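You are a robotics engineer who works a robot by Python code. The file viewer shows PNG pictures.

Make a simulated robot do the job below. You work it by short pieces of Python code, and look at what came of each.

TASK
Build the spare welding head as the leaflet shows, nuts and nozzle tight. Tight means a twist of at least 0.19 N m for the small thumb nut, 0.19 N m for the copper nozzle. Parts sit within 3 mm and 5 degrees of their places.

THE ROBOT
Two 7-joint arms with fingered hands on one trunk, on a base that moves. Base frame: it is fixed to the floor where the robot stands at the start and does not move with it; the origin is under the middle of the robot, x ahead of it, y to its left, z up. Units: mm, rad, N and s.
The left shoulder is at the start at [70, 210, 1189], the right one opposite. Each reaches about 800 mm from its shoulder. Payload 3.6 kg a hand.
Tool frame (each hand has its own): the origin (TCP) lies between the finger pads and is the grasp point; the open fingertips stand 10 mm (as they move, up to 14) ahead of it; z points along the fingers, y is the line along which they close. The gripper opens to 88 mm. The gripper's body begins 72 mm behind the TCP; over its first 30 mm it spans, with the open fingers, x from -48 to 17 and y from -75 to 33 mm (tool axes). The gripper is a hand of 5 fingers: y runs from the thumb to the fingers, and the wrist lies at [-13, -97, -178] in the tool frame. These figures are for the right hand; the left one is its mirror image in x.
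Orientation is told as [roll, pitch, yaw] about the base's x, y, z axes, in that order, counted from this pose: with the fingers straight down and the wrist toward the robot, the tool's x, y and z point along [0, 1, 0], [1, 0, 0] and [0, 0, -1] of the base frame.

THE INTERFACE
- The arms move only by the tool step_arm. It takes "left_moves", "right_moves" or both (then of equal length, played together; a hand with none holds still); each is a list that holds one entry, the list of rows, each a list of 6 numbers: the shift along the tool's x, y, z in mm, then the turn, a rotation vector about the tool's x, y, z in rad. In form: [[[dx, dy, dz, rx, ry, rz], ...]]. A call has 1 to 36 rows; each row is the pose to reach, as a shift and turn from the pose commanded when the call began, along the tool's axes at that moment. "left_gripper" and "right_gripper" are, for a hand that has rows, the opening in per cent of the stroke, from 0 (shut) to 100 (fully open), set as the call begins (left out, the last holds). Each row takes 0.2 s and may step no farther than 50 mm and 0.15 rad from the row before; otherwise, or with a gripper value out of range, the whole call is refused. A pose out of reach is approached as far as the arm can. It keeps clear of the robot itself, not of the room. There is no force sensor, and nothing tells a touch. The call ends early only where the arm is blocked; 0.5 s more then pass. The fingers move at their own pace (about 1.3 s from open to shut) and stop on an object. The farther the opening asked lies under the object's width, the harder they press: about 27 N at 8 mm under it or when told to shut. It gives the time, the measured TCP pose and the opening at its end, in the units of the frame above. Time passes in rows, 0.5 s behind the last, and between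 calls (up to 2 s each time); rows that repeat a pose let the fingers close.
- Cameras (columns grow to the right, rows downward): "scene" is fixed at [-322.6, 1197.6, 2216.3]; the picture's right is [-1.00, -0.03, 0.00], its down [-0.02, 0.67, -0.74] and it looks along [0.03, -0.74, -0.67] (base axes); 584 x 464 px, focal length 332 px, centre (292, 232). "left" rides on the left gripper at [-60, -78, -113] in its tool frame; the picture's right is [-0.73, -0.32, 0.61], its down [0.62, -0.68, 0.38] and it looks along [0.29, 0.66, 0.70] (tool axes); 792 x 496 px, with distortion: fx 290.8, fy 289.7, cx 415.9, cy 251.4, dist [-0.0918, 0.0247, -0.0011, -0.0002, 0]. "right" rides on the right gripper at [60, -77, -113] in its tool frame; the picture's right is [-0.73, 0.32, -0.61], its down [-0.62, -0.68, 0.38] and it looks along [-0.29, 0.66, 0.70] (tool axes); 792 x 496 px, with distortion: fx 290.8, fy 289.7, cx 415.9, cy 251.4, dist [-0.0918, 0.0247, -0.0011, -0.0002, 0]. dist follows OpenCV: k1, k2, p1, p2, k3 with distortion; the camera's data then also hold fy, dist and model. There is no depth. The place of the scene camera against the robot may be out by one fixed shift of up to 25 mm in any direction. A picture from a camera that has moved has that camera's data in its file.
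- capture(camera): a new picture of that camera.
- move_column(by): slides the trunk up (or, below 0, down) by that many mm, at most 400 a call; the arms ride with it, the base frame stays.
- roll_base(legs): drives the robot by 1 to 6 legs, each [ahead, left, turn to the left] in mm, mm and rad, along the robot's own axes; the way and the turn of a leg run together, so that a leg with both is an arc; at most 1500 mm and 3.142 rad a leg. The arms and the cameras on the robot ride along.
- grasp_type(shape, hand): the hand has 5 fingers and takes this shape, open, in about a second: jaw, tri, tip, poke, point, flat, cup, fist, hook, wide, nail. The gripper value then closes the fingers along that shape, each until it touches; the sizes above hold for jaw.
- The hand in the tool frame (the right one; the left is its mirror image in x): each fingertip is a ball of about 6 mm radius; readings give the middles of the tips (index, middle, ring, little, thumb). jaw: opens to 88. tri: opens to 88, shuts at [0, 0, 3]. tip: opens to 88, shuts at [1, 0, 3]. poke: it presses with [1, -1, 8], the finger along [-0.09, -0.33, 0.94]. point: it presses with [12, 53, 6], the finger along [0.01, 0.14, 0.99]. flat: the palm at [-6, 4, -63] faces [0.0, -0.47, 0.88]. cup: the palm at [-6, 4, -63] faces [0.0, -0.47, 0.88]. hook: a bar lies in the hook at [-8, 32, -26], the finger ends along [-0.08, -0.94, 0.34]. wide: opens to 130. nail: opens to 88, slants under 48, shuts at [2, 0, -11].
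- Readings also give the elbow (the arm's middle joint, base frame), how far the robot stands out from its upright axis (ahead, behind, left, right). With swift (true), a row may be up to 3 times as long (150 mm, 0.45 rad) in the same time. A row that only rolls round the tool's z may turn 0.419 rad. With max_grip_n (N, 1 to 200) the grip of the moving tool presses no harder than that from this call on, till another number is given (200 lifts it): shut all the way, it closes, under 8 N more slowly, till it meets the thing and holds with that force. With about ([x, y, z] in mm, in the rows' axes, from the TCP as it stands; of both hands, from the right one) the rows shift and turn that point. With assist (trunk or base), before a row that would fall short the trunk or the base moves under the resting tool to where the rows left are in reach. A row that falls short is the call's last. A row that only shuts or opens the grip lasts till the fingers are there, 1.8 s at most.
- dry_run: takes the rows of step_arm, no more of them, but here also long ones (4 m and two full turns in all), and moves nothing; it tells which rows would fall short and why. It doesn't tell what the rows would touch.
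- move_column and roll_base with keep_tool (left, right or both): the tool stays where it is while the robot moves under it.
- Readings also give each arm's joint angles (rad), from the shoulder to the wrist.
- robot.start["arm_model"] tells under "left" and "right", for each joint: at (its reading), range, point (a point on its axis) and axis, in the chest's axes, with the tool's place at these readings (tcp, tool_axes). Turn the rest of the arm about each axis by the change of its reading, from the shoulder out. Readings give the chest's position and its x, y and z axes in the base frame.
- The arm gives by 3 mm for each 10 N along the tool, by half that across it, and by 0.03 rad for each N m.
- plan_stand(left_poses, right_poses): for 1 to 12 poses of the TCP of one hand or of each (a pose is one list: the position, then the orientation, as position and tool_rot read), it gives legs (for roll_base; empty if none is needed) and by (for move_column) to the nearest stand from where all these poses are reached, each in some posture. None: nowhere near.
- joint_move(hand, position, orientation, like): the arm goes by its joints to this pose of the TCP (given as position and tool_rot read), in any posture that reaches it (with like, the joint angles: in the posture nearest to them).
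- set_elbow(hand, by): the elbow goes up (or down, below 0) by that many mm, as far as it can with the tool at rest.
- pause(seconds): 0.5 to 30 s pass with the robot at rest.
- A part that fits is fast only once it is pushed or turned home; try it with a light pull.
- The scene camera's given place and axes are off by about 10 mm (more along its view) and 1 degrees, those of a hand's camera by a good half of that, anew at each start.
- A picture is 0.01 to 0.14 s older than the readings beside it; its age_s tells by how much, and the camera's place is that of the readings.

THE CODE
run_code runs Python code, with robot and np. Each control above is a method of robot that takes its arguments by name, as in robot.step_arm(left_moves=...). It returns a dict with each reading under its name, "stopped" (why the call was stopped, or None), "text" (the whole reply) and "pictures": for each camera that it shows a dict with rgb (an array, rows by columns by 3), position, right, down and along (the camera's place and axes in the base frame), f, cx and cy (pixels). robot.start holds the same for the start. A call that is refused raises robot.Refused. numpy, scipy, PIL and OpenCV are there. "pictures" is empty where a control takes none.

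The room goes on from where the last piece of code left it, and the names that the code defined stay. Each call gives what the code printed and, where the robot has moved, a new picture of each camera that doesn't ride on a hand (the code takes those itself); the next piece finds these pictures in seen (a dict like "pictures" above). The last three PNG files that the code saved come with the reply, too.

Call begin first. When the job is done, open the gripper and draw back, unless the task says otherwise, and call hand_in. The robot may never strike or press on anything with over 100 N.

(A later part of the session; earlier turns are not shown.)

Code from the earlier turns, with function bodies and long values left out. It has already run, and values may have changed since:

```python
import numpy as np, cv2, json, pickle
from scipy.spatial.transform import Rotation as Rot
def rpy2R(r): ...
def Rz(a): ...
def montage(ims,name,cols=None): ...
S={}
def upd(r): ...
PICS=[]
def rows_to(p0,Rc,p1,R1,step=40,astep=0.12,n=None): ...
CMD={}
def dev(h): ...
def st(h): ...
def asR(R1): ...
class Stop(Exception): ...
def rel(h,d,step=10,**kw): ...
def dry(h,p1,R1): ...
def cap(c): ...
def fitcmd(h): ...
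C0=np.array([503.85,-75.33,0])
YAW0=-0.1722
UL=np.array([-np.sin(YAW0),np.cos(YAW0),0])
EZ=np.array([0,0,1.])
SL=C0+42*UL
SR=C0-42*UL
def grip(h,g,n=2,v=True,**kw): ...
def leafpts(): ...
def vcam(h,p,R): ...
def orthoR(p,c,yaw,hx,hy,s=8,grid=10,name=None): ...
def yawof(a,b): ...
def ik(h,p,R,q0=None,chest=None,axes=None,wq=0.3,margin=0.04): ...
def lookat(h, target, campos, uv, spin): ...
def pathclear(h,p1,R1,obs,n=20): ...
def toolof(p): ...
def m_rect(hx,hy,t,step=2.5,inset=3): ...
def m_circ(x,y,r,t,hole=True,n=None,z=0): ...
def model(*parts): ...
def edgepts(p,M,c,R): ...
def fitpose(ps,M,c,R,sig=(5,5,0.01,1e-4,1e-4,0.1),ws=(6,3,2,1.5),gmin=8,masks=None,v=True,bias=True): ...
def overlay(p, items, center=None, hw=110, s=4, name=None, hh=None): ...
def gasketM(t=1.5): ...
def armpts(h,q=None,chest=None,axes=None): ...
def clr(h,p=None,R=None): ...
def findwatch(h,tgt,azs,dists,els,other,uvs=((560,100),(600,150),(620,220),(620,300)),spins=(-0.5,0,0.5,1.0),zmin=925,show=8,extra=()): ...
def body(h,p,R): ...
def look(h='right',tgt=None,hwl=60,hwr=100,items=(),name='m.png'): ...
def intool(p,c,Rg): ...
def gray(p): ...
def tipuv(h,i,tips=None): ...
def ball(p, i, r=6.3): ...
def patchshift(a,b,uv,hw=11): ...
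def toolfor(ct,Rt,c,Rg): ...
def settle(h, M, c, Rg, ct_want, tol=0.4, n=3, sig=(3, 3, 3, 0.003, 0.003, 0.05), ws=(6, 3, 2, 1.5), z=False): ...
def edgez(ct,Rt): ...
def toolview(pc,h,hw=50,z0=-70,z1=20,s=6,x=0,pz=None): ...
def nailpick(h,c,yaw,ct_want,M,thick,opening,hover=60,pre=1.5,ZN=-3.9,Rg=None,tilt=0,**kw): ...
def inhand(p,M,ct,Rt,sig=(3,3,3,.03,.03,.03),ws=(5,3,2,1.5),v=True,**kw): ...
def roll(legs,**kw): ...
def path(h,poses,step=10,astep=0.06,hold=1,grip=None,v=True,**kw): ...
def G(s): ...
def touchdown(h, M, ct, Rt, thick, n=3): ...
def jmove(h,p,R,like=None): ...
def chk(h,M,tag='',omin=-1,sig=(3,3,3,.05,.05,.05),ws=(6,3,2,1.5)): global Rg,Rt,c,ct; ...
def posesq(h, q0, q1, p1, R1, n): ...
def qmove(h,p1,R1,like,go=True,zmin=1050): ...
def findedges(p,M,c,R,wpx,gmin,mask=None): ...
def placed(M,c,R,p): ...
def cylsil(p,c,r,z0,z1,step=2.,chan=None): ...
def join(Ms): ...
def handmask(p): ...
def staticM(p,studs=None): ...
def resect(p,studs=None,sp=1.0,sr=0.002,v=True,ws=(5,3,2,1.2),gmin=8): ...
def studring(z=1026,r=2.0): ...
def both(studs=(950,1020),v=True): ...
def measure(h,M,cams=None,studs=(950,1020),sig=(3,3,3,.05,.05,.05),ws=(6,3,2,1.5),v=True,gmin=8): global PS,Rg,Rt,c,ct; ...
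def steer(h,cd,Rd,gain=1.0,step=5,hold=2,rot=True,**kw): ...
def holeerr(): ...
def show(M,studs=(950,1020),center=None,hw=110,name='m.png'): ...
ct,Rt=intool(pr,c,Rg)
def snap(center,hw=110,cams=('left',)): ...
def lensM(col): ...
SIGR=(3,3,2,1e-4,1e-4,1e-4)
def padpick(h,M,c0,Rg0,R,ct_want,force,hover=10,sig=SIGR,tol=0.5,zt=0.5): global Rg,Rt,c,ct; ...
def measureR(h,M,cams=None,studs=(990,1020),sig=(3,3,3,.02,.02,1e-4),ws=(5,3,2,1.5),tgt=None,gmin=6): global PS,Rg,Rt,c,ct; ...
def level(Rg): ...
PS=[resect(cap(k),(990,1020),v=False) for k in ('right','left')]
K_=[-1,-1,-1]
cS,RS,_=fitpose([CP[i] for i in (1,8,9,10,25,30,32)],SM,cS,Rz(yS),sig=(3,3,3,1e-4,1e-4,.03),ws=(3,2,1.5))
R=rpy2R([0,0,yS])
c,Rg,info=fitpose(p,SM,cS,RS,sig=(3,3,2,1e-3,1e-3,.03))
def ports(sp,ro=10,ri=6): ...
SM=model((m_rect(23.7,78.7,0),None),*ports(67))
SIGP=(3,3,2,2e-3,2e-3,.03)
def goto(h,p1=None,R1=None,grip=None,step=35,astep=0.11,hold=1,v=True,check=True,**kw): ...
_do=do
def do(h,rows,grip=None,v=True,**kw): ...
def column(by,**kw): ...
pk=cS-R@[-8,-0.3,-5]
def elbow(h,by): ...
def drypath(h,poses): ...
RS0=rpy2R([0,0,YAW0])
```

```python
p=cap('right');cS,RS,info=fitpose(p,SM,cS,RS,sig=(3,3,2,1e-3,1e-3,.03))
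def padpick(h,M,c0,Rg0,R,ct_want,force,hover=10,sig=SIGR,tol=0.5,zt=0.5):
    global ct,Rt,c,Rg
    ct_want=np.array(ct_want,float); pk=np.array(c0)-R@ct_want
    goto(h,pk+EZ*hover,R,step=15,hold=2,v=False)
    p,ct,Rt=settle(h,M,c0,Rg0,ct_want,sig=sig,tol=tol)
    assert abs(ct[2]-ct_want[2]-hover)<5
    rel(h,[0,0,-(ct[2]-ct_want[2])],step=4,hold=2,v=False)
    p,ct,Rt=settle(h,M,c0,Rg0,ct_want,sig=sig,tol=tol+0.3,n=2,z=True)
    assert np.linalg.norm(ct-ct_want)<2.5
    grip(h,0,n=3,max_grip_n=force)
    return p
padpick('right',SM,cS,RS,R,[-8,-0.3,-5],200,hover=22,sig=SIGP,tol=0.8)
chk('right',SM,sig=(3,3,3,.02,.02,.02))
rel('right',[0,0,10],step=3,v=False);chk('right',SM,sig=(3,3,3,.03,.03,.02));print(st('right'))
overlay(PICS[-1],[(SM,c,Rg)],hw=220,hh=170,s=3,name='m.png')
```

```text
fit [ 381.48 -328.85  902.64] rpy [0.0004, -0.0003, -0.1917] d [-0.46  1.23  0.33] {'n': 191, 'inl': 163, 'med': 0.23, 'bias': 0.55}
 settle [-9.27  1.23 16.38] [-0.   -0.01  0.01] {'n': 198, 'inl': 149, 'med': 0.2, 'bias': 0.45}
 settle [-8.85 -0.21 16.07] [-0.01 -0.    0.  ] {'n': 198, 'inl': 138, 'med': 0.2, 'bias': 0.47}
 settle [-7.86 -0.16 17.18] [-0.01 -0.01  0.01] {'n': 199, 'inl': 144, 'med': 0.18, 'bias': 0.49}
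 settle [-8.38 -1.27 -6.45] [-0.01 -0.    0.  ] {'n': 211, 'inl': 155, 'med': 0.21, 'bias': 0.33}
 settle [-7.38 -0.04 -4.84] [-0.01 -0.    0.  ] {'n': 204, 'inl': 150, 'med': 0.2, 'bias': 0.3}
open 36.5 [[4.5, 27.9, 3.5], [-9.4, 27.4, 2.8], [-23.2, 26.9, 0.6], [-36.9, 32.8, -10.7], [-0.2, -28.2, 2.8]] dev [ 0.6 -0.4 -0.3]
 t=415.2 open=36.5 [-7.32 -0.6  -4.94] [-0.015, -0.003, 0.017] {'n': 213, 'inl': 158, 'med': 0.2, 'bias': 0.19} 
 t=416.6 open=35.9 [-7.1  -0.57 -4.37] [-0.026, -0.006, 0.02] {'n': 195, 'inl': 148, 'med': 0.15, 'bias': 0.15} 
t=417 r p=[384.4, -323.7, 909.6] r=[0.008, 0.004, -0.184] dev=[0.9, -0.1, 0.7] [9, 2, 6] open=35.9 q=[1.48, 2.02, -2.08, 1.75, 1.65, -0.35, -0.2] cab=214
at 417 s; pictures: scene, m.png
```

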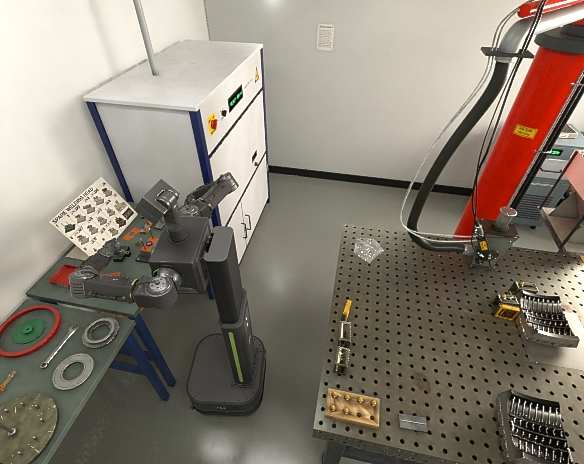

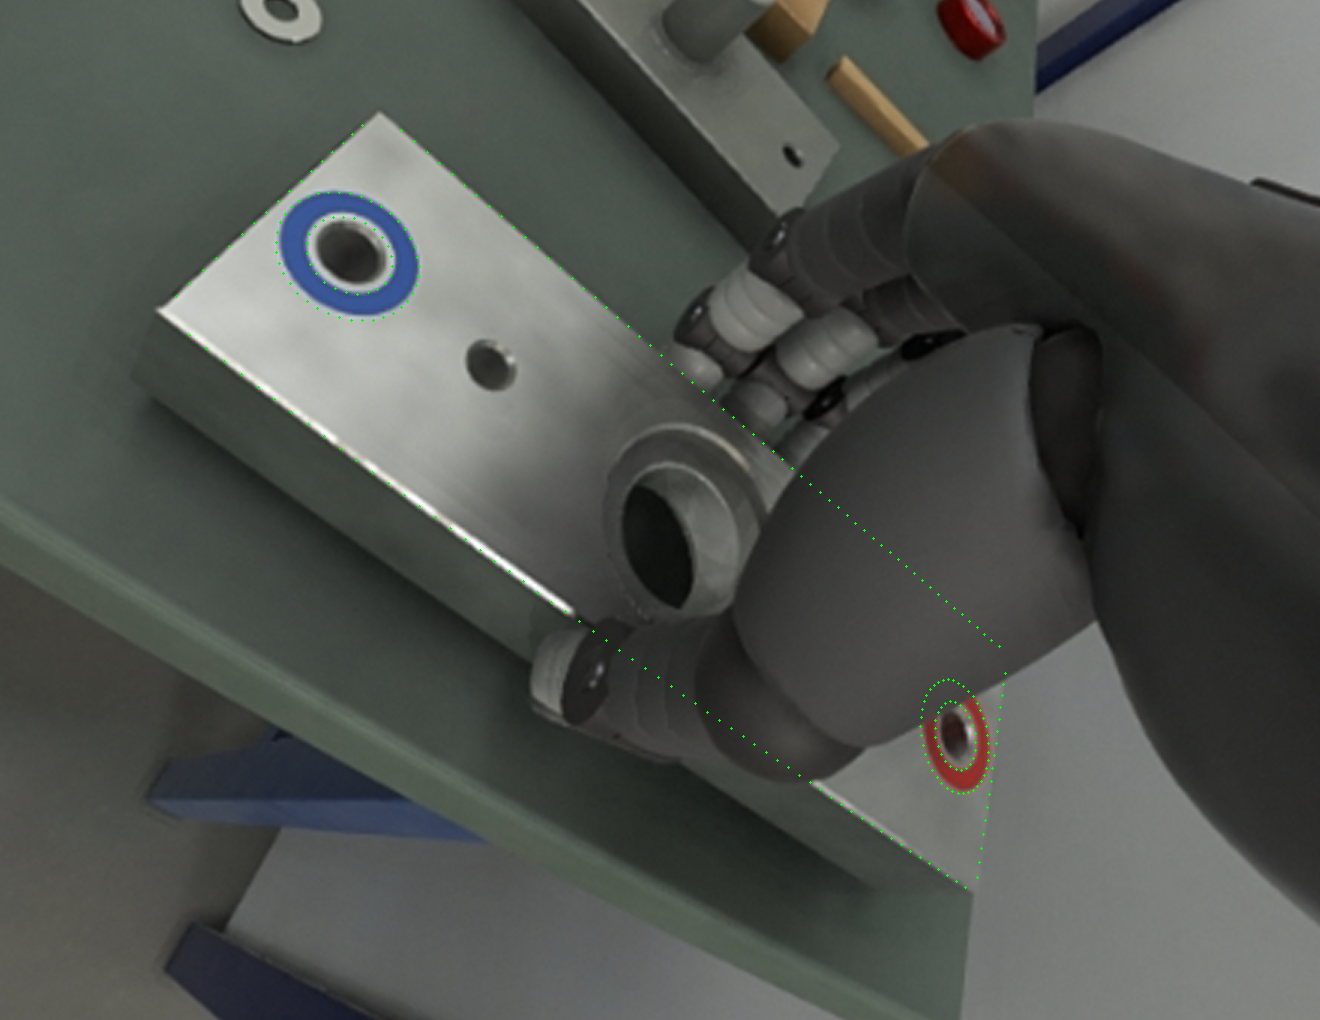

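```python
def ports(sp,ro=10,ri=6.2,z=0.4):
    return [(m_circ(0,sp,ro,0,hole=True,n=40,z=z),[-1,-1,0]),(m_circ(0,sp,ri,0,hole=False,n=24,z=z),[-1,-1,0]),(m_circ(0,-sp,ro,0,hole=True,n=40,z=z),[0,-1,-1]),(m_circ(0,-sp,ri,0,hole=False,n=24,z=z),[0,-1,-1])]
def m_box(hx,hy,t,ch=0.8):
    # top edges of a chamfered box, and its lower edges where they face the camera
    P,N,T=m_rect(hx,hy,0); top=(P-N*ch*0.3-[0,0,ch*0.3],N,T)
    return top,(P.copy(),N,np.full(len(P),float(t)))
top,bot=m_box(24,79,22)
SM=model((top,None),(bot,None),(m_circ(0,42,3.7,0,z=-0.5),K_),(m_circ(0,-42,3.7,0,z=-0.5),K_),*ports(67))
rel('right',[25,0,50],step=12,v=False,hold=0);chk('right',SM)
goto('right',[450,-290,1065],step=20,v=False);chk('right',SM)
pT,RT=toolfor(ct,Rt,C0+EZ*1066,Rz(YAW0))
goto('right',pT,RT,step=20,astep=0.05,hold=2);print(clr('right'))
def measure(h,M,cams=None,studs=(950,1020),sig=(3,3,3,.05,.05,.05),ws=(6,3,2,1.5),v=True,gmin=8,th=0):
    global ct,Rt,c,Rg,PS
    cams=cams or [h,'left' if h=='right' else 'right']
    PS=[resect(cap(k),studs,v=False) for k in cams]
    t,R=toolof(PS[0]); c,Rg,info=fitpose(PS,M,t+R@ct,R@Rt,sig=sig,ws=ws,v=False,gmin=gmin); ct,Rt=intool(PS[0],c,Rg)
    if v:
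        hs=sorted([c+Rg@[0,42,-th],c+Rg@[0,-42,-th]],key=lambda a:-a[1])
        print(f"t={S['t']} o={S[h+'_opening']} L",np.r_[(hs[0]-SL)[:2],hs[0][2]],'R',np.r_[(hs[1]-SR)[:2],hs[1][2]],'up',np.round(Rg[:2,2],3).tolist(),'ct',ct,'tool-cmd',t-CMD[h][0],info)
    return c,Rg
measure('right',SM,th=22,studs=(955,1020))
montage([overlay(q,[(SM,c,Rg),studring()],center=c-EZ*20,hw=190,s=2.5) for q in PS],'m.png')
```

```text
t=418.2 open=35.7 [-7.1  -0.42 -4.21] [-0.007, 0.002, 0.01] {'n': 295, 'inl': 221, 'med': 0.27, 'bias': 0.4} 
 t=419.9 open=35.1 [-7.57 -0.32 -4.18] [-0.007, 0.006, -0.009] {'n': 297, 'inl': 230, 'med': 0.22, 'bias': 0.49} 
t=423 r p=[505.0, -69.2, 1064.2] r=[-0.002, 0.006, -0.181] dev=[-0.5, -1.2, 2.4] [4, -1, 0] open=35.1 q=[1.32, 1.64, -1.38, 2.42, 0.97, -1.18, 1.09] cab=209
{'arm_stud': 135, 'hand_stud': 42, 'leaf': 275, 'other': 92, 'cab': 141}
t=423.0 o=35.1 L [   1.33   -0.49 1045.1 ] R [   0.43   -0.32 1044.41] up [-0.012, -0.006] ct [-7.38 -0.17 -3.78] tool-cmd [ 0.44 -0.68  1.18] {'n': 565, 'inl': 350, 'med': 0.39, 'bias': 0.3}
at 423 s; pictures: scene, m.png
```

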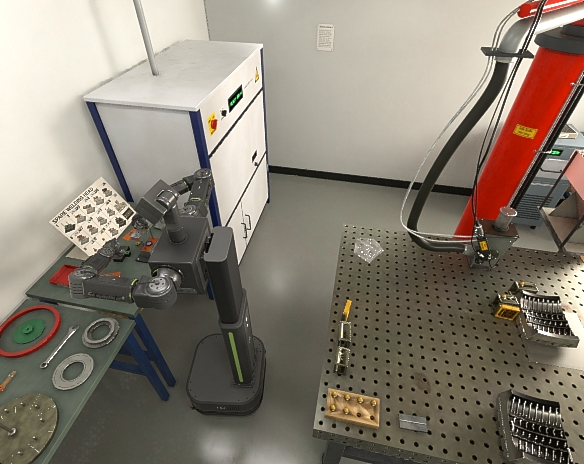

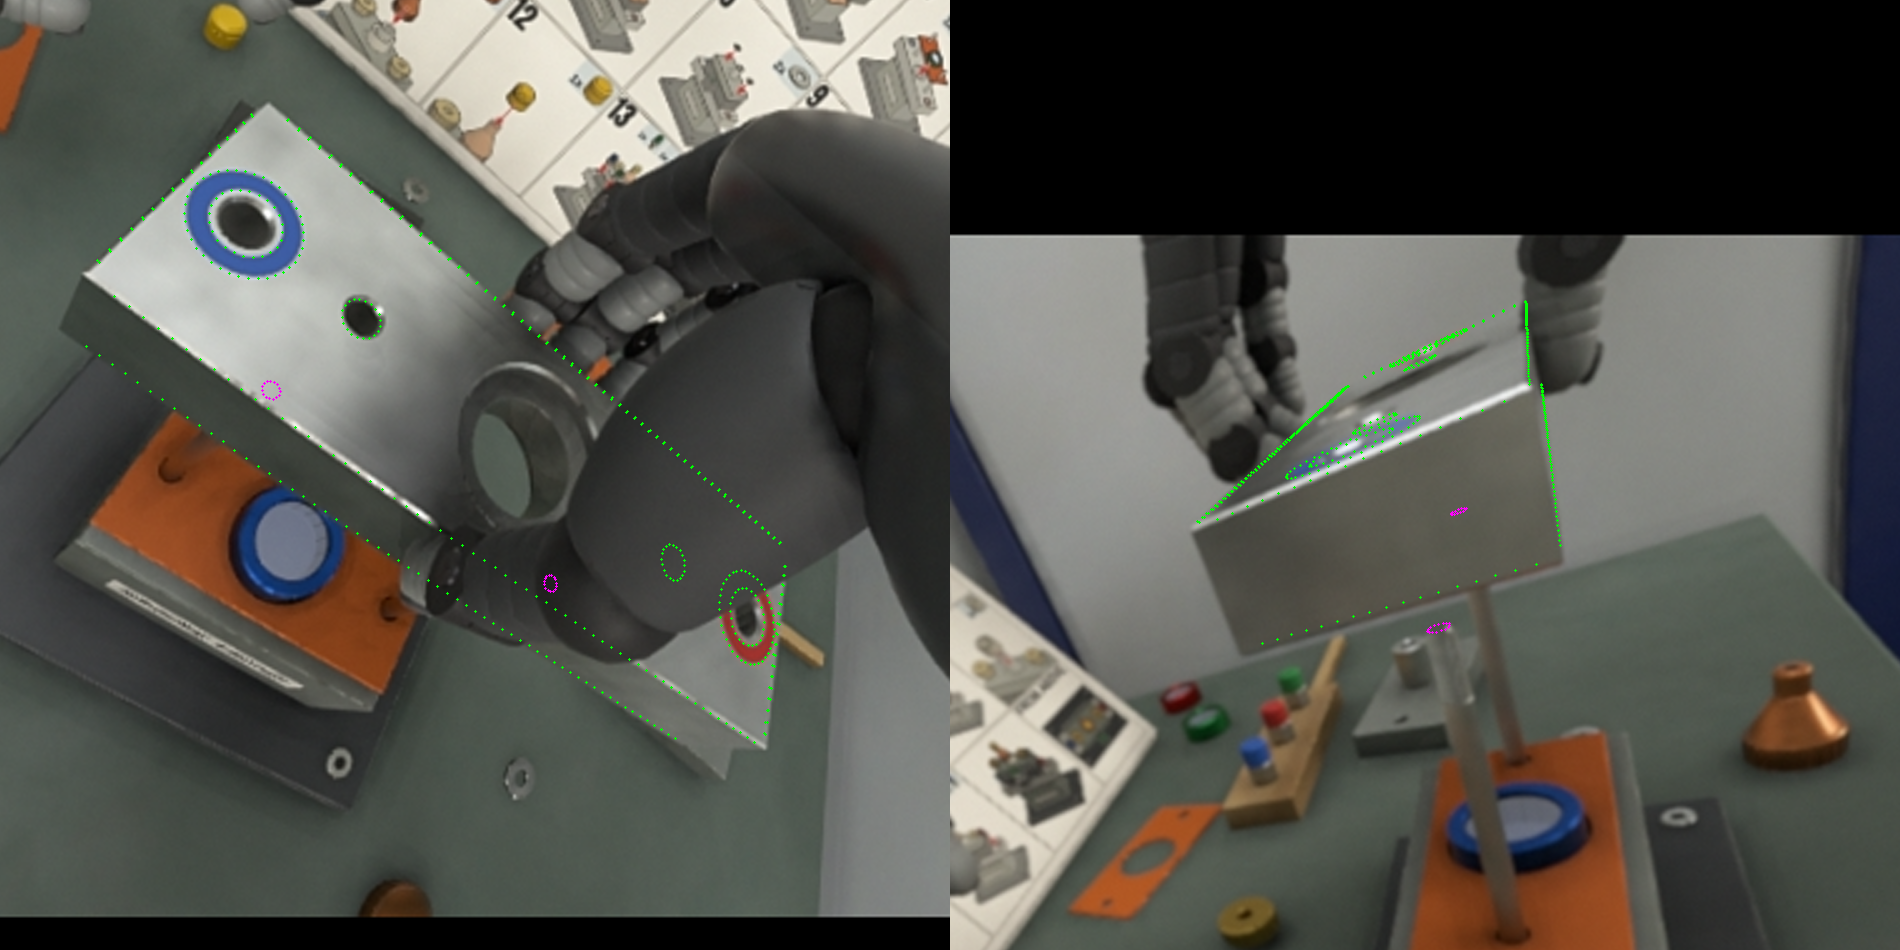

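```python
top,bot=m_box(24,79,22.4)
SM=model((top,None),(bot,None),(m_circ(0,42,3.7,0,z=-0.5),K_),(m_circ(0,-42,3.7,0,z=-0.5),K_),*ports(67))
def holeerr(th=0): 
    hs=sorted([c+Rg@[0,42,-th],c+Rg@[0,-42,-th]],key=lambda a:-a[1]); return max(np.linalg.norm((hs[0]-SL)[:2]),np.linalg.norm((hs[1]-SR)[:2]))
RD=Rz(YAW0)
steer('right',C0+EZ*1055,RD); measure('right',SM,th=22,studs=(955,1020),ws=(4,2,1.5))
for k in range(5):
    steer('right',C0+EZ*1051.5,RD,gain=1 if k==0 else 0.6); measure('right',SM,th=22,studs=(955,1020),ws=(4,2,1.5))
    if holeerr(22)<0.5: break
montage([overlay(q,[(SM,c,Rg),studring()],center=c-EZ*20,hw=190,s=2.5) for q in PS],'m.png')
```

```text
t=424.0 o=35.1 L [  -0.84    0.66 1033.31] R [  -1.14    0.72 1033.33] up [0.01, -0.001] ct [-7.33 -0.26 -3.75] tool-cmd [-0.22 -0.08  1.53] {'n': 616, 'inl': 373, 'med': 0.34, 'bias': 0.28}
t=424.7 o=35.1 L [   0.21    0.63 1029.1 ] R [   0.63    0.56 1028.78] up [0.002, -0.004] ct [-7.33 -0.25 -3.81] tool-cmd [0.18 0.44 0.94] {'n': 644, 'inl': 428, 'med': 0.33, 'bias': 0.28}
t=425.4 o=35.1 L [  -0.26   -0.05 1029.68] R [  -0.59    0.01 1029.89] up [0.003, 0.002] ct [-7.34 -0.25 -3.79] tool-cmd [-0.31  0.25  1.42] {'n': 649, 'inl': 403, 'med': 0.36, 'bias': 0.25}
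t=426.1 o=35.0 L [   0.67    0.36 1030.32] R [  -1.19    0.72 1028.84] up [-0.002, -0.018] ct [-7.18 -0.23 -3.67] tool-cmd [-0.53  0.24  1.5 ] {'n': 623, 'inl': 430, 'med': 0.33, 'bias': 0.26}
t=426.9 o=35.4 L [   0.48    1.06 1029.54] R [  -0.4     1.23 1028.79] up [-0.002, -0.009] ct [-6.95 -0.44 -3.66] tool-cmd [-0.28  0.9   1.17] {'n': 661, 'inl': 407, 'med': 0.35, 'bias': 0.23}
t=427.7 o=34.9 L [   0.27    0.08 1029.82] R [   0.19    0.1  1029.52] up [0.004, -0.004] ct [-6.97 -0.47 -3.84] tool-cmd [0.07 0.52 1.28] {'n': 644, 'inl': 432, 'med': 0.29, 'bias': 0.26}
at 428 s; pictures: scene, m.png
```

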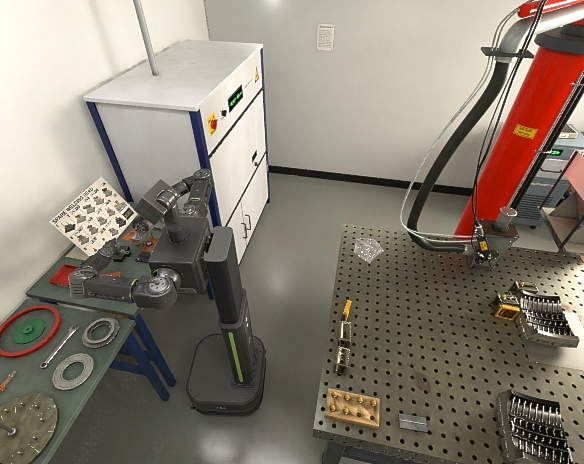

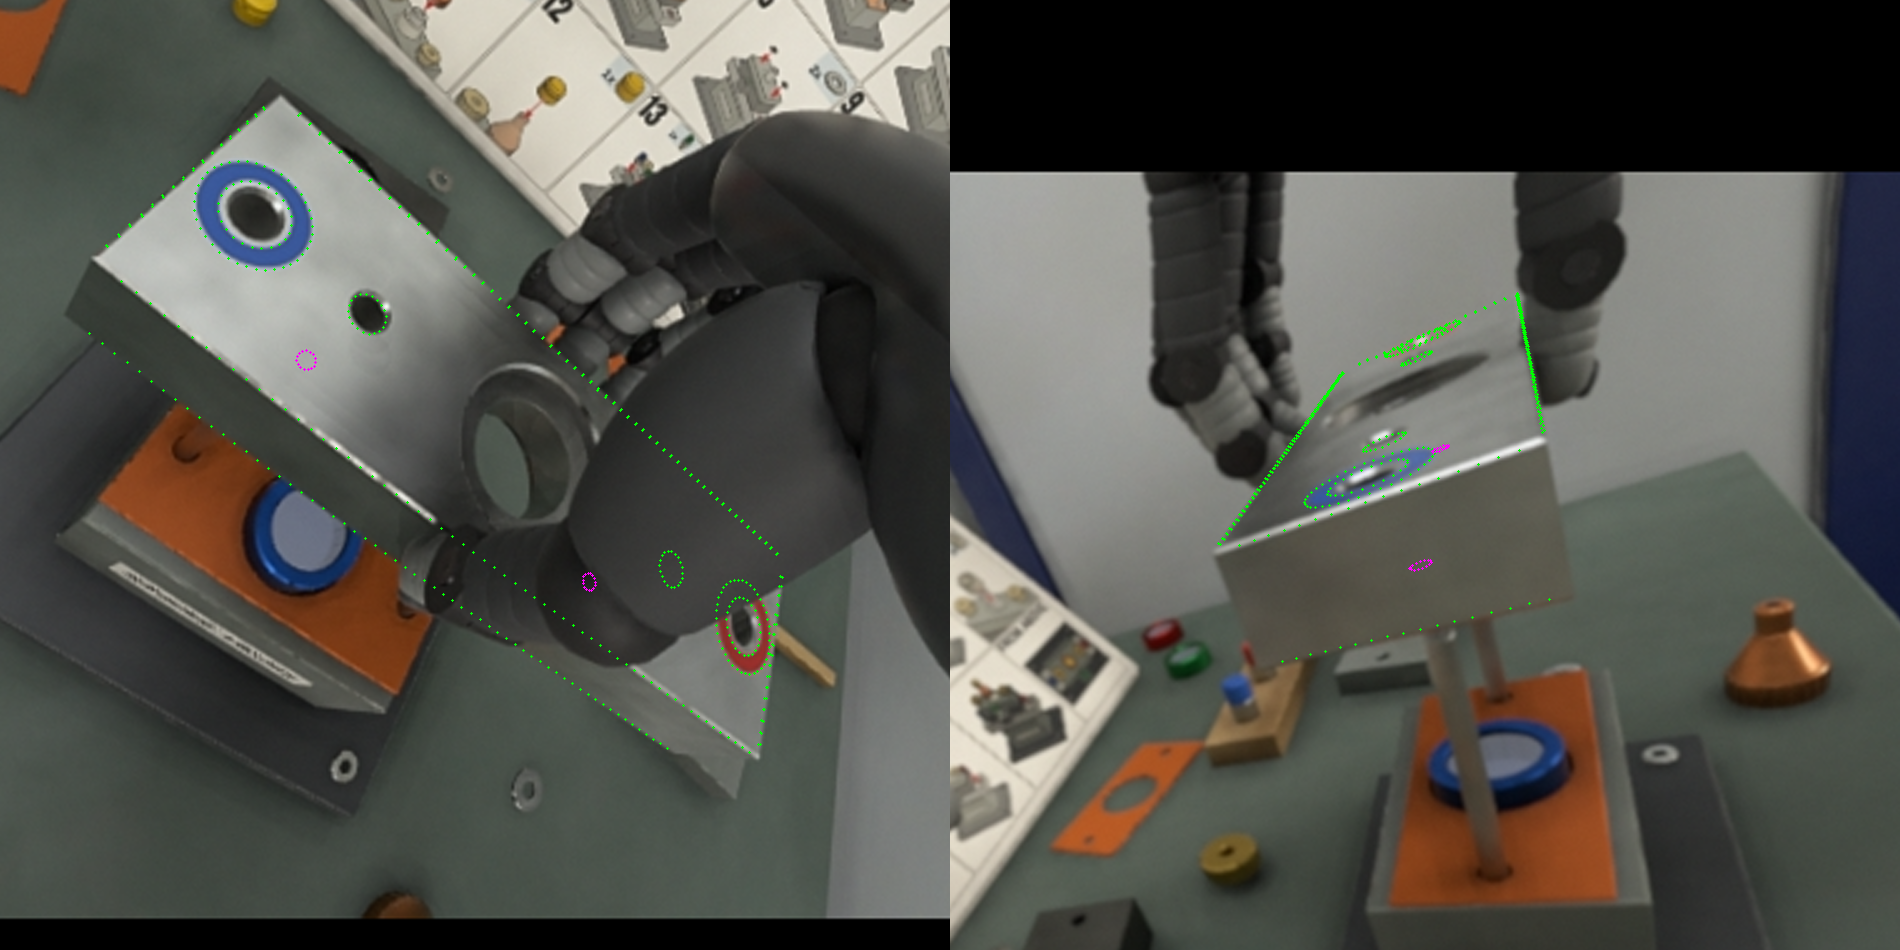

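```python
def lower(h,M,dzs,th,studs,step=1.5,lim=1.8):
    for dz in dzs:
        z0=c[2]
        rel(h,[0,0,-dz],step=step if dz<9 else 3.5,hold=1,v=False); measure(h,M,th=th,studs=studs,ws=(5,3,2,1.5))
        if abs(z0-dz-c[2])>lim or np.abs(Rg[:2,2]).max()>0.035: print('HELD UP'); return False
    return True
ok=lower('right',SM,(6.5,8,12),22,(955,990))
montage([overlay(q,[(SM,c,Rg),studring()],center=c-EZ*20,hw=190,s=2.5) for q in PS],'m.png')
```

```text
t=429.4 o=34.6 L [  -0.39    0.24 1023.11] R [   0.      0.17 1022.51] up [0.002, -0.008] ct [-7.31 -0.41 -3.75] tool-cmd [-0.41  0.92  1.  ] {'n': 653, 'inl': 411, 'med': 0.34, 'bias': 0.25}
t=431.0 o=34.6 L [  -0.32    0.02 1014.04] R [   0.39   -0.1  1013.71] up [0.004, -0.005] ct [-7.31 -0.42 -3.64] tool-cmd [-0.14  0.74  0.17] {'n': 659, 'inl': 377, 'med': 0.36, 'bias': 0.25}
t=432.1 o=34.6 L [  -0.1    -0.06 1004.69] R [   0.49   -0.16 1003.53] up [0.004, -0.015] ct [-7.43 -0.36 -3.54] tool-cmd [-0.01  0.57  2.52] {'n': 638, 'inl': 365, 'med': 0.4, 'bias': 0.27}
HELD UP
at 432 s; pictures: scene, m.png
```

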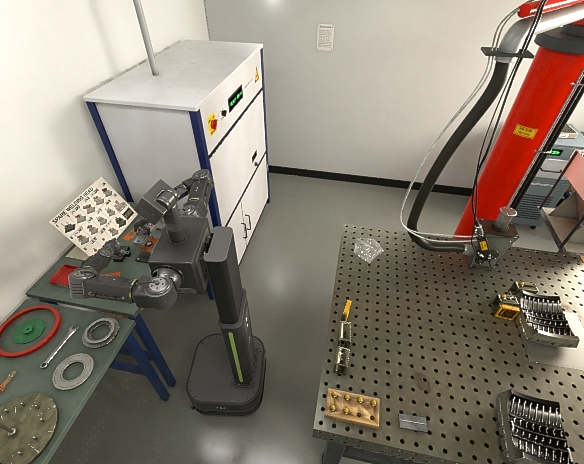

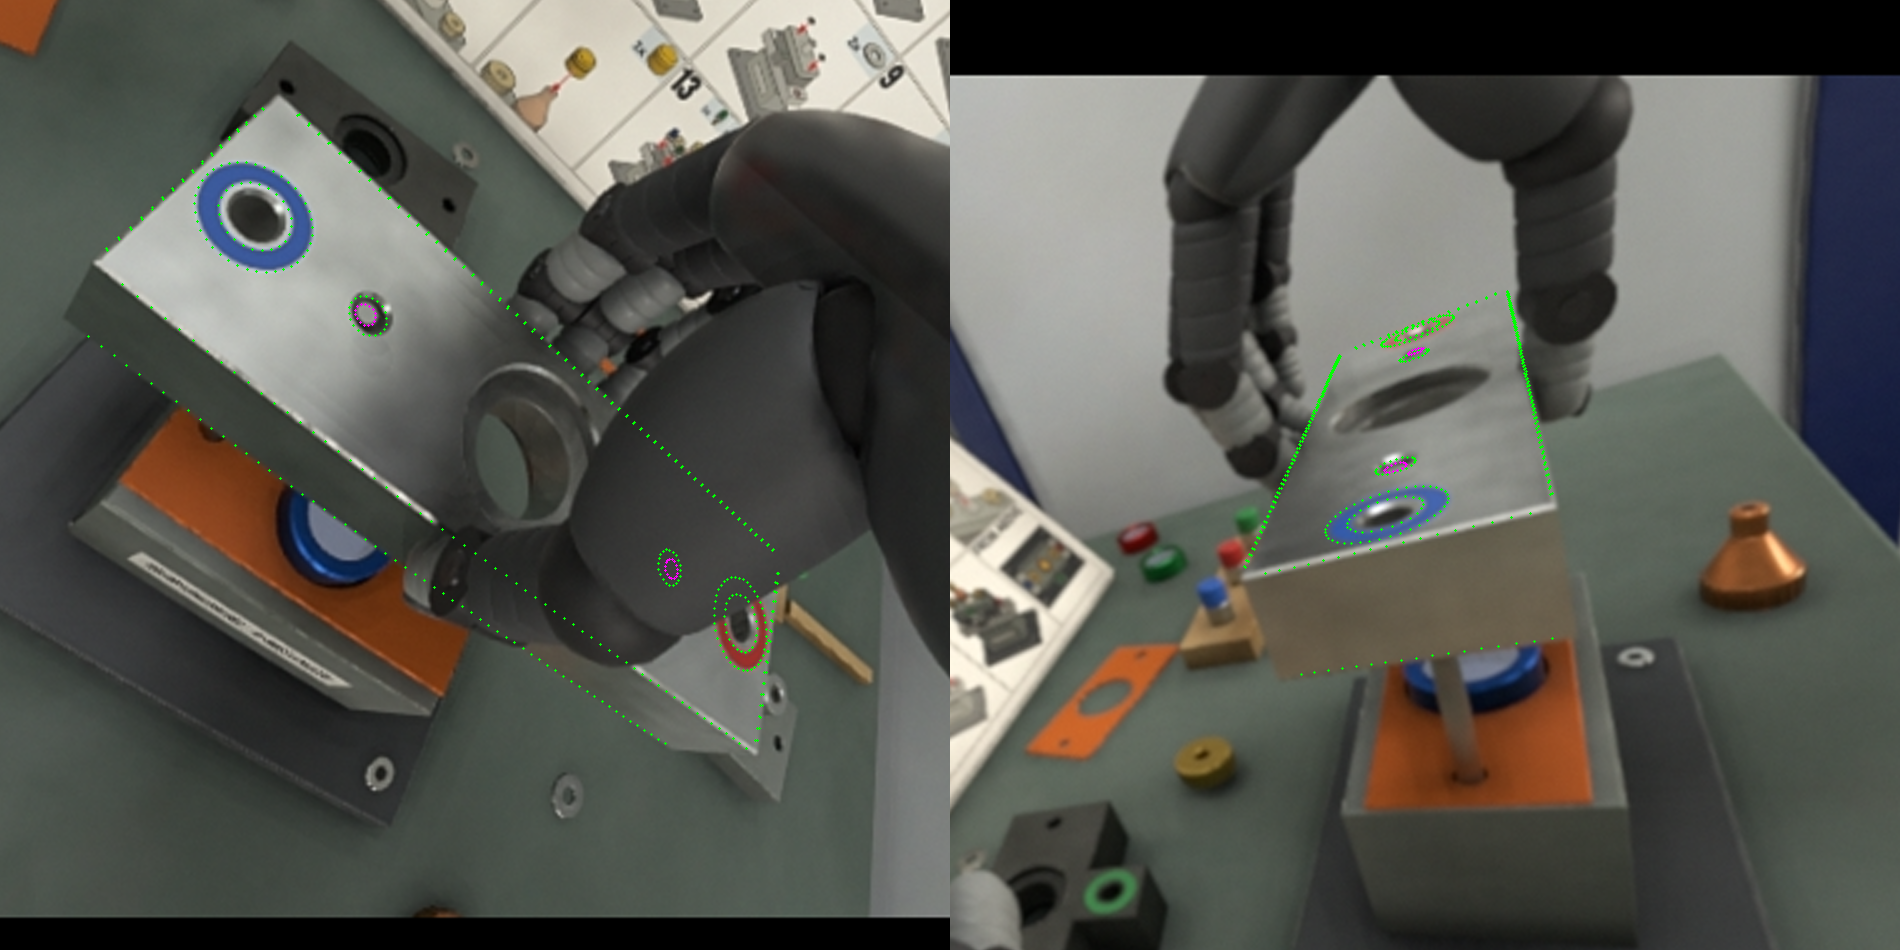

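```python
def lower(h,M,dzs,th,studs,step=1.5,lim=4.0):
    for dz in dzs:
        rel(h,[0,0,-dz],step=step if dz<9 else 3.5,hold=2,v=False); measure(h,M,th=th,studs=studs,ws=(5,3,2,1.5))
        lag=toolof(PS[0])[0][2]-CMD[h][0][2]
        if lag>lim or np.abs(Rg[:2,2]).max()>0.04: print('HELD UP'); return False
    return True
ok=lower('right',SM,(10,14,14,10),22,None)
montage([overlay(q,[(SM,c,Rg),studring()],center=c+EZ*10,hw=190,s=2.5) for q in PS],'m.png')
```

```text
t=433.2 o=34.6 L [ -0.03   0.29 995.28] R [  0.28   0.3  991.94] up [-0.003, -0.04] ct [-7.56 -0.28 -3.51] tool-cmd [-0.29  0.57  2.02] {'n': 649, 'inl': 384, 'med': 0.35, 'bias': 0.26}
t=434.7 o=35.0 L [ -0.06  -0.57 978.43] R [  0.44  -0.65 978.45] up [0.003, -0.0] ct [-7.33 -0.48 -3.73] tool-cmd [0.07 0.27 0.66] {'n': 649, 'inl': 405, 'med': 0.35, 'bias': 0.45}
t=436.2 o=35.0 L [  0.2   -0.79 964.98] R [  0.23  -0.8  965.11] up [0.009, 0.0] ct [-7.08 -0.65 -3.76] tool-cmd [ 0.33 -0.17  1.25] {'n': 705, 'inl': 433, 'med': 0.37, 'bias': 0.4}
t=437.3 o=35.0 L [ -0.2   -0.43 955.24] R [ -0.24  -0.42 954.39] up [0.001, -0.01] ct [-7.14 -0.5  -3.49] tool-cmd [-0.41  0.06  1.28] {'n': 721, 'inl': 399, 'med': 0.44, 'bias': 0.27}
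at 437 s; pictures: scene, m.png
```

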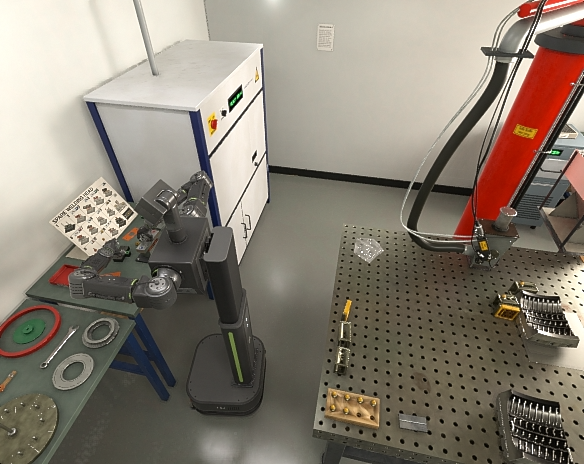

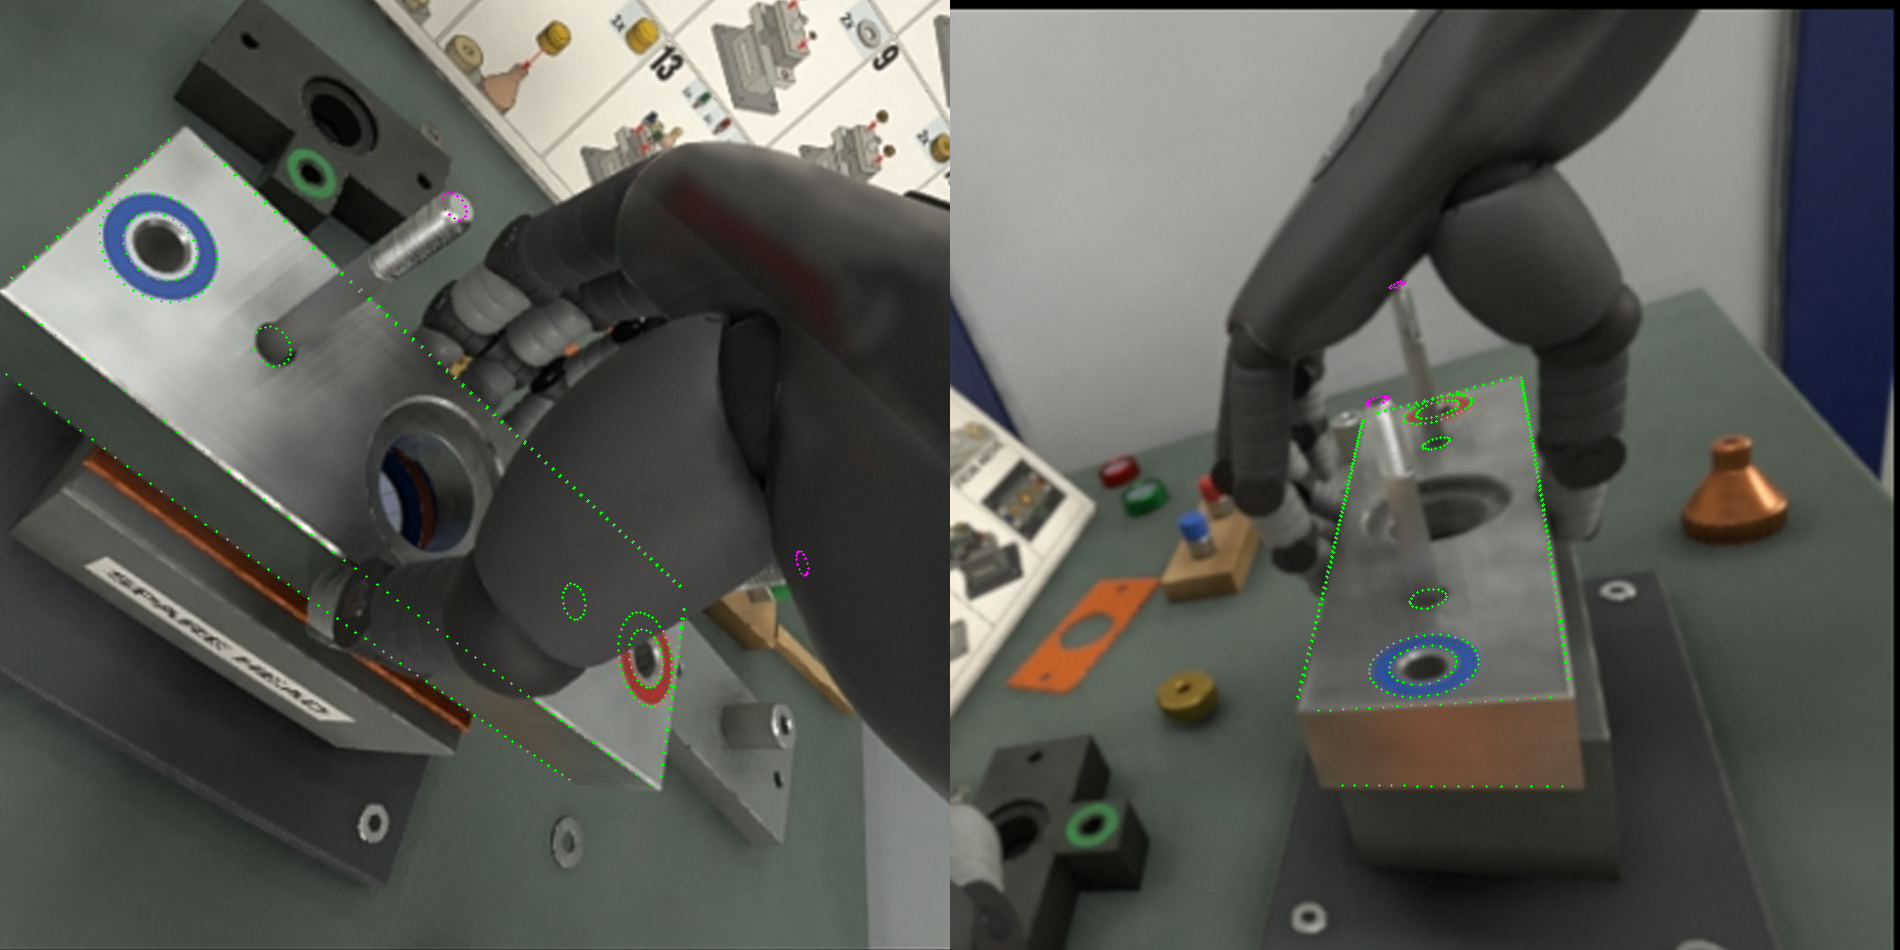

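```python
ok=lower('right',SM,(6,4,2.5),22.4,None,step=1.5)
montage([overlay(q,[(SM,c,Rg),studring()],center=c+EZ*10,hw=190,s=2.5) for q in PS],'m.png')
```

```text
t=438.8 o=35.0 L [ -0.32  -0.48 948.53] R [ -0.15  -0.5  947.92] up [0.012, -0.009] ct [-7.06 -0.67 -3.56] tool-cmd [-0.03 -0.09  1.03] {'n': 700, 'inl': 399, 'med': 0.42, 'bias': 0.39}
t=441 r p=[507.3, -70.0, 973.2] r=[-0.031, -0.004, -0.143] dev=[0.0, 0.0, 0.0] [0, 0, 0] open=12.8 q=[1.12, 1.56, -1.52, 2.35, 0.62, -1.01, 1.24] cab=216 STOP=stopped in row 5 (right hand): the arm was blocked; the commanded pose is now the measured one
NOTE ['stopped in row 5 (right hand): the arm was blocked; the commanded pose is now the measured one']
right cmd-meas [-1.88  0.92 -0.74] [-1.31  4.84 -2.52] rms 1.1300779663419036
Traceback (most recent call last):
  File "code88", line 2, in <module>
    ok=lower('right',SM,(6,4,2.5),22.4,None,step=1.5)
  File "code87", line 4, in lower
    rel(h,[0,0,-dz],step=step if dz<9 else 3.5,hold=2,v=False); measure(h,M,th=th,studs=studs,ws=(5,3,2,1.5))
    ~~~^^^^^^^^^^^^^^^^^^^^^^^^^^^^^^^^^^^^^^^^^^^^^^^^^^^^^^^
  File "code81", line 11, in goto
    r=do(h,rows+[rows[-1]]*hold,grip,v,**kw)
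  File "code81", line 19, in do
    print('NOTE',odd); CMD[h]=fitcmd(h); raise Stop(odd[0])
                                         ^^^^^^^^^^^^^^^^^^
Stop: stopped in row 5 (right hand): the arm was blocked; the commanded pose is now the measured one
at 441 s; pictures: scene
```

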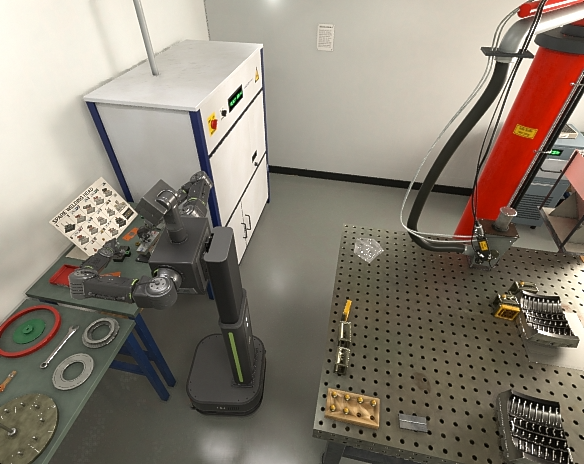

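```python
print(S['right_fingertips'],st('right'))
PS=[resect(cap(k),None) for k in ('right','left')]
c,Rg,info=fitpose(PS,SM,C0+EZ*966,Rz(YAW0),sig=(3,3,5,.05,.05,.05),ws=(12,8,5,3,2,1.5))
montage([overlay(q,[(SM,c,Rg),studring()],center=C0+EZ*975,hw=190,s=2.5) for q in PS],'m.png')
```

```text
[[5.4, 1.4, -2.7], [-10.1, 7.6, 0.1], [-23.0, 16.9, -0.9], [-36.0, 31.5, -10.4], [1.6, 11.2, -9.6]] t=441 r p=[507.3, -70.0, 973.2] r=[-0.031, -0.004, -0.143] dev=[1.9, -0.9, 0.7] [1, -5, 3] open=12.8 q=[1.12, 1.56, -1.52, 2.35, 0.62, -1.01, 1.24] cab=216 STOP=stopped in row 5 (right hand): the arm was blocked; the commanded pose is now the measured one
 resect right [1.13 0.29 1.41] [-1.64 -2.25  0.25] {'n': 344, 'inl': 308, 'med': 0.11, 'bias': -0.14}
 resect left [ 1.16  0.61 -0.31] [-1.91 -1.32  0.16] {'n': 339, 'inl': 306, 'med': 0.2, 'bias': 0.09}
fit [504.29 -75.97 966.92] rpy [0.0012, 0.0083, -0.1729] d [ 0.44 -0.64  0.92] {'n': 680, 'inl': 421, 'med': 0.35, 'bias': 0.41}
at 441 s; pictures: m.png
```

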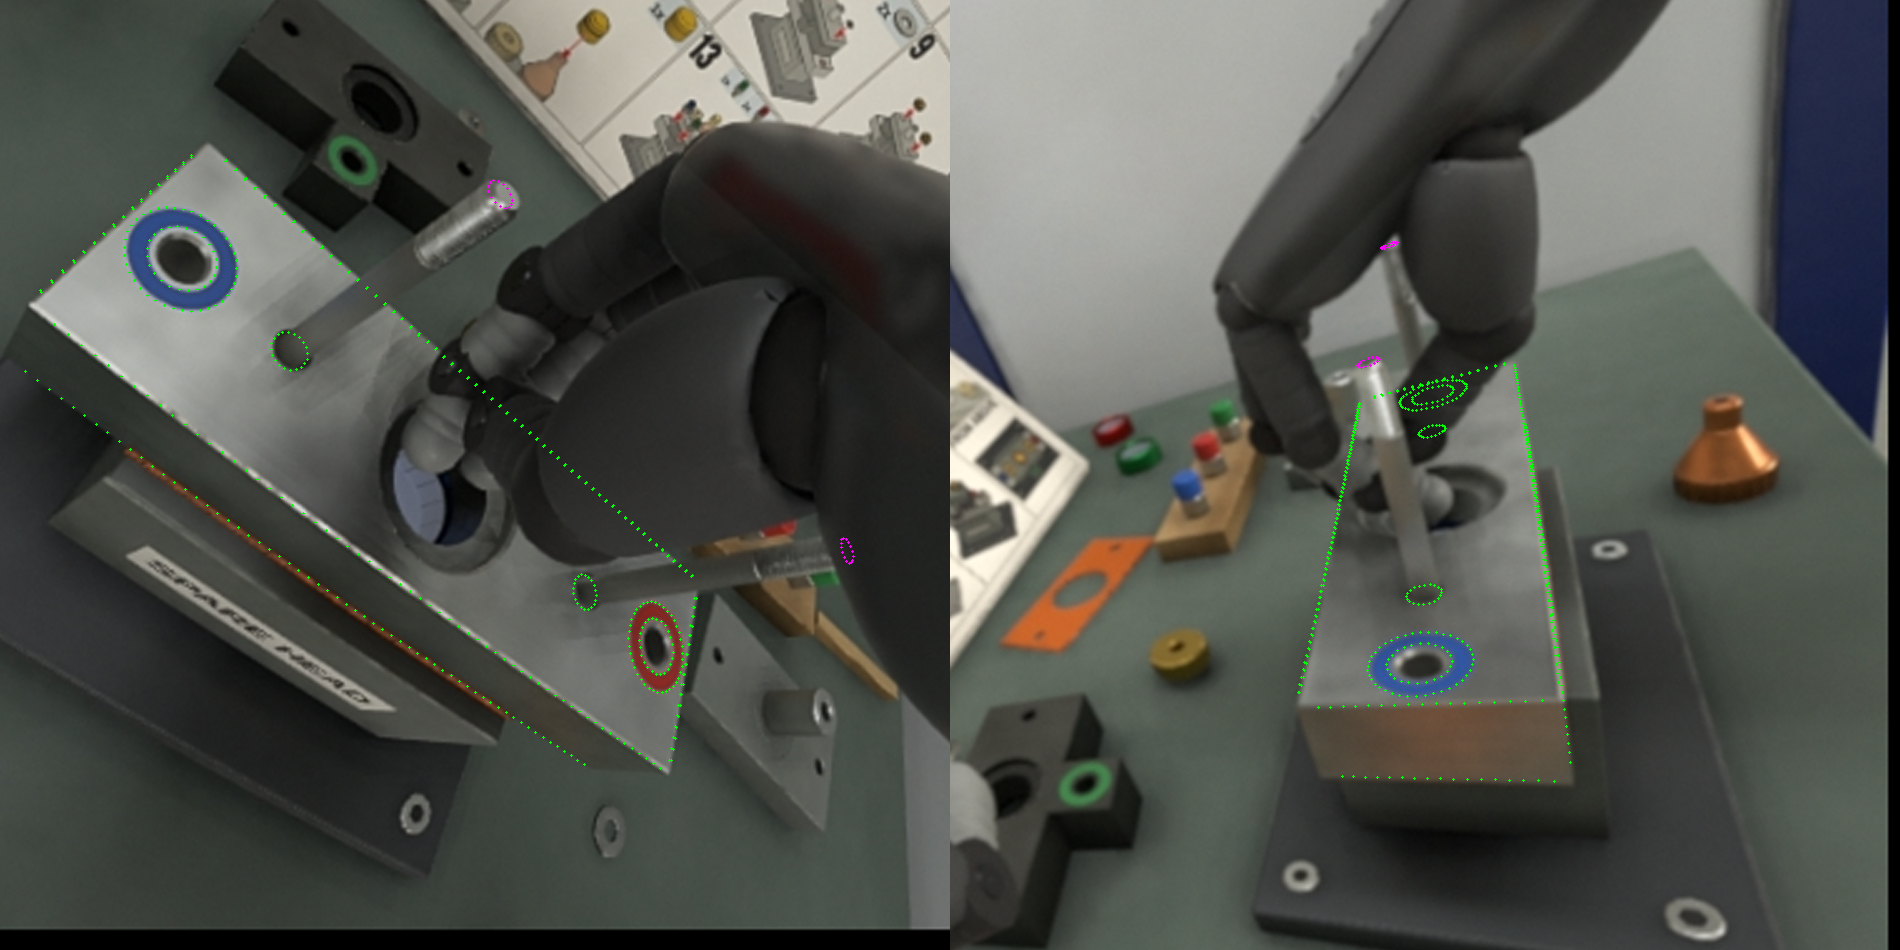

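```python
rel('right',[0,0,10],step=3,grip=25,max_grip_n=10);print(S['right_fingertips'])
goto('right',CMD['right'][0]+[0,0,20],rpy2R([0,0,YAW0]),step=6,astep=0.02,v=False)
rel('right',[0,0,65],step=15);print(S['right_fingertips'])
PS=[resect(cap(k),(975,1020)) for k in ('right','left')]
c,Rg,info=fitpose(PS,SM,C0+EZ*966,Rz(YAW0),sig=(3,3,5,.05,.05,.05),ws=(5,3,2,1.5))
montage([overlay(q,[(SM,c,Rg),studring()],center=C0+EZ*965,hw=140,s=3.4) for q in PS],'m.png')
```

```text
t=442 r p=[506.9, -70.1, 983.2] r=[-0.03, -0.005, -0.143] dev=[1.5, -1.0, 0.7] [2, -6, 3] open=21.3 q=[1.13, 1.57, -1.51, 2.36, 0.65, -1.02, 1.22] cab=216
[[4.4, 16.9, 2.9], [-9.0, 17.7, 2.5], [-23.0, 17.3, -0.4], [-36.0, 18.9, -11.3], [-0.6, -17.1, 3.1]]
t=445 r p=[505.4, -70.1, 1068.5] r=[0.004, -0.003, -0.169] dev=[-0.0, -1.0, 1.0] [3, -4, 3] open=21.3 q=[1.26, 1.65, -1.31, 2.42, 0.99, -1.17, 1.08] cab=211
[[4.4, 16.9, 2.9], [-9.0, 17.7, 2.5], [-23.0, 17.3, -0.4], [-36.0, 18.9, -11.3], [0.1, -18.3, 2.9]]
 resect right [ 0.04 -0.35 -0.11] [ 0.49 -1.66  1.28] {'n': 422, 'inl': 323, 'med': 0.18, 'bias': -0.07}
 resect left [ 0.44 -0.29 -1.54] [-2.38 -0.22 -1.01] {'n': 406, 'inl': 341, 'med': 0.21, 'bias': 0.07}
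fit [504.04 -75.71 967.06] rpy [0.0041, 0.0024, -0.1712] d [ 0.19 -0.38  1.06] {'n': 858, 'inl': 616, 'med': 0.29, 'bias': 0.32}
at 445 s; pictures: scene, m.png
```

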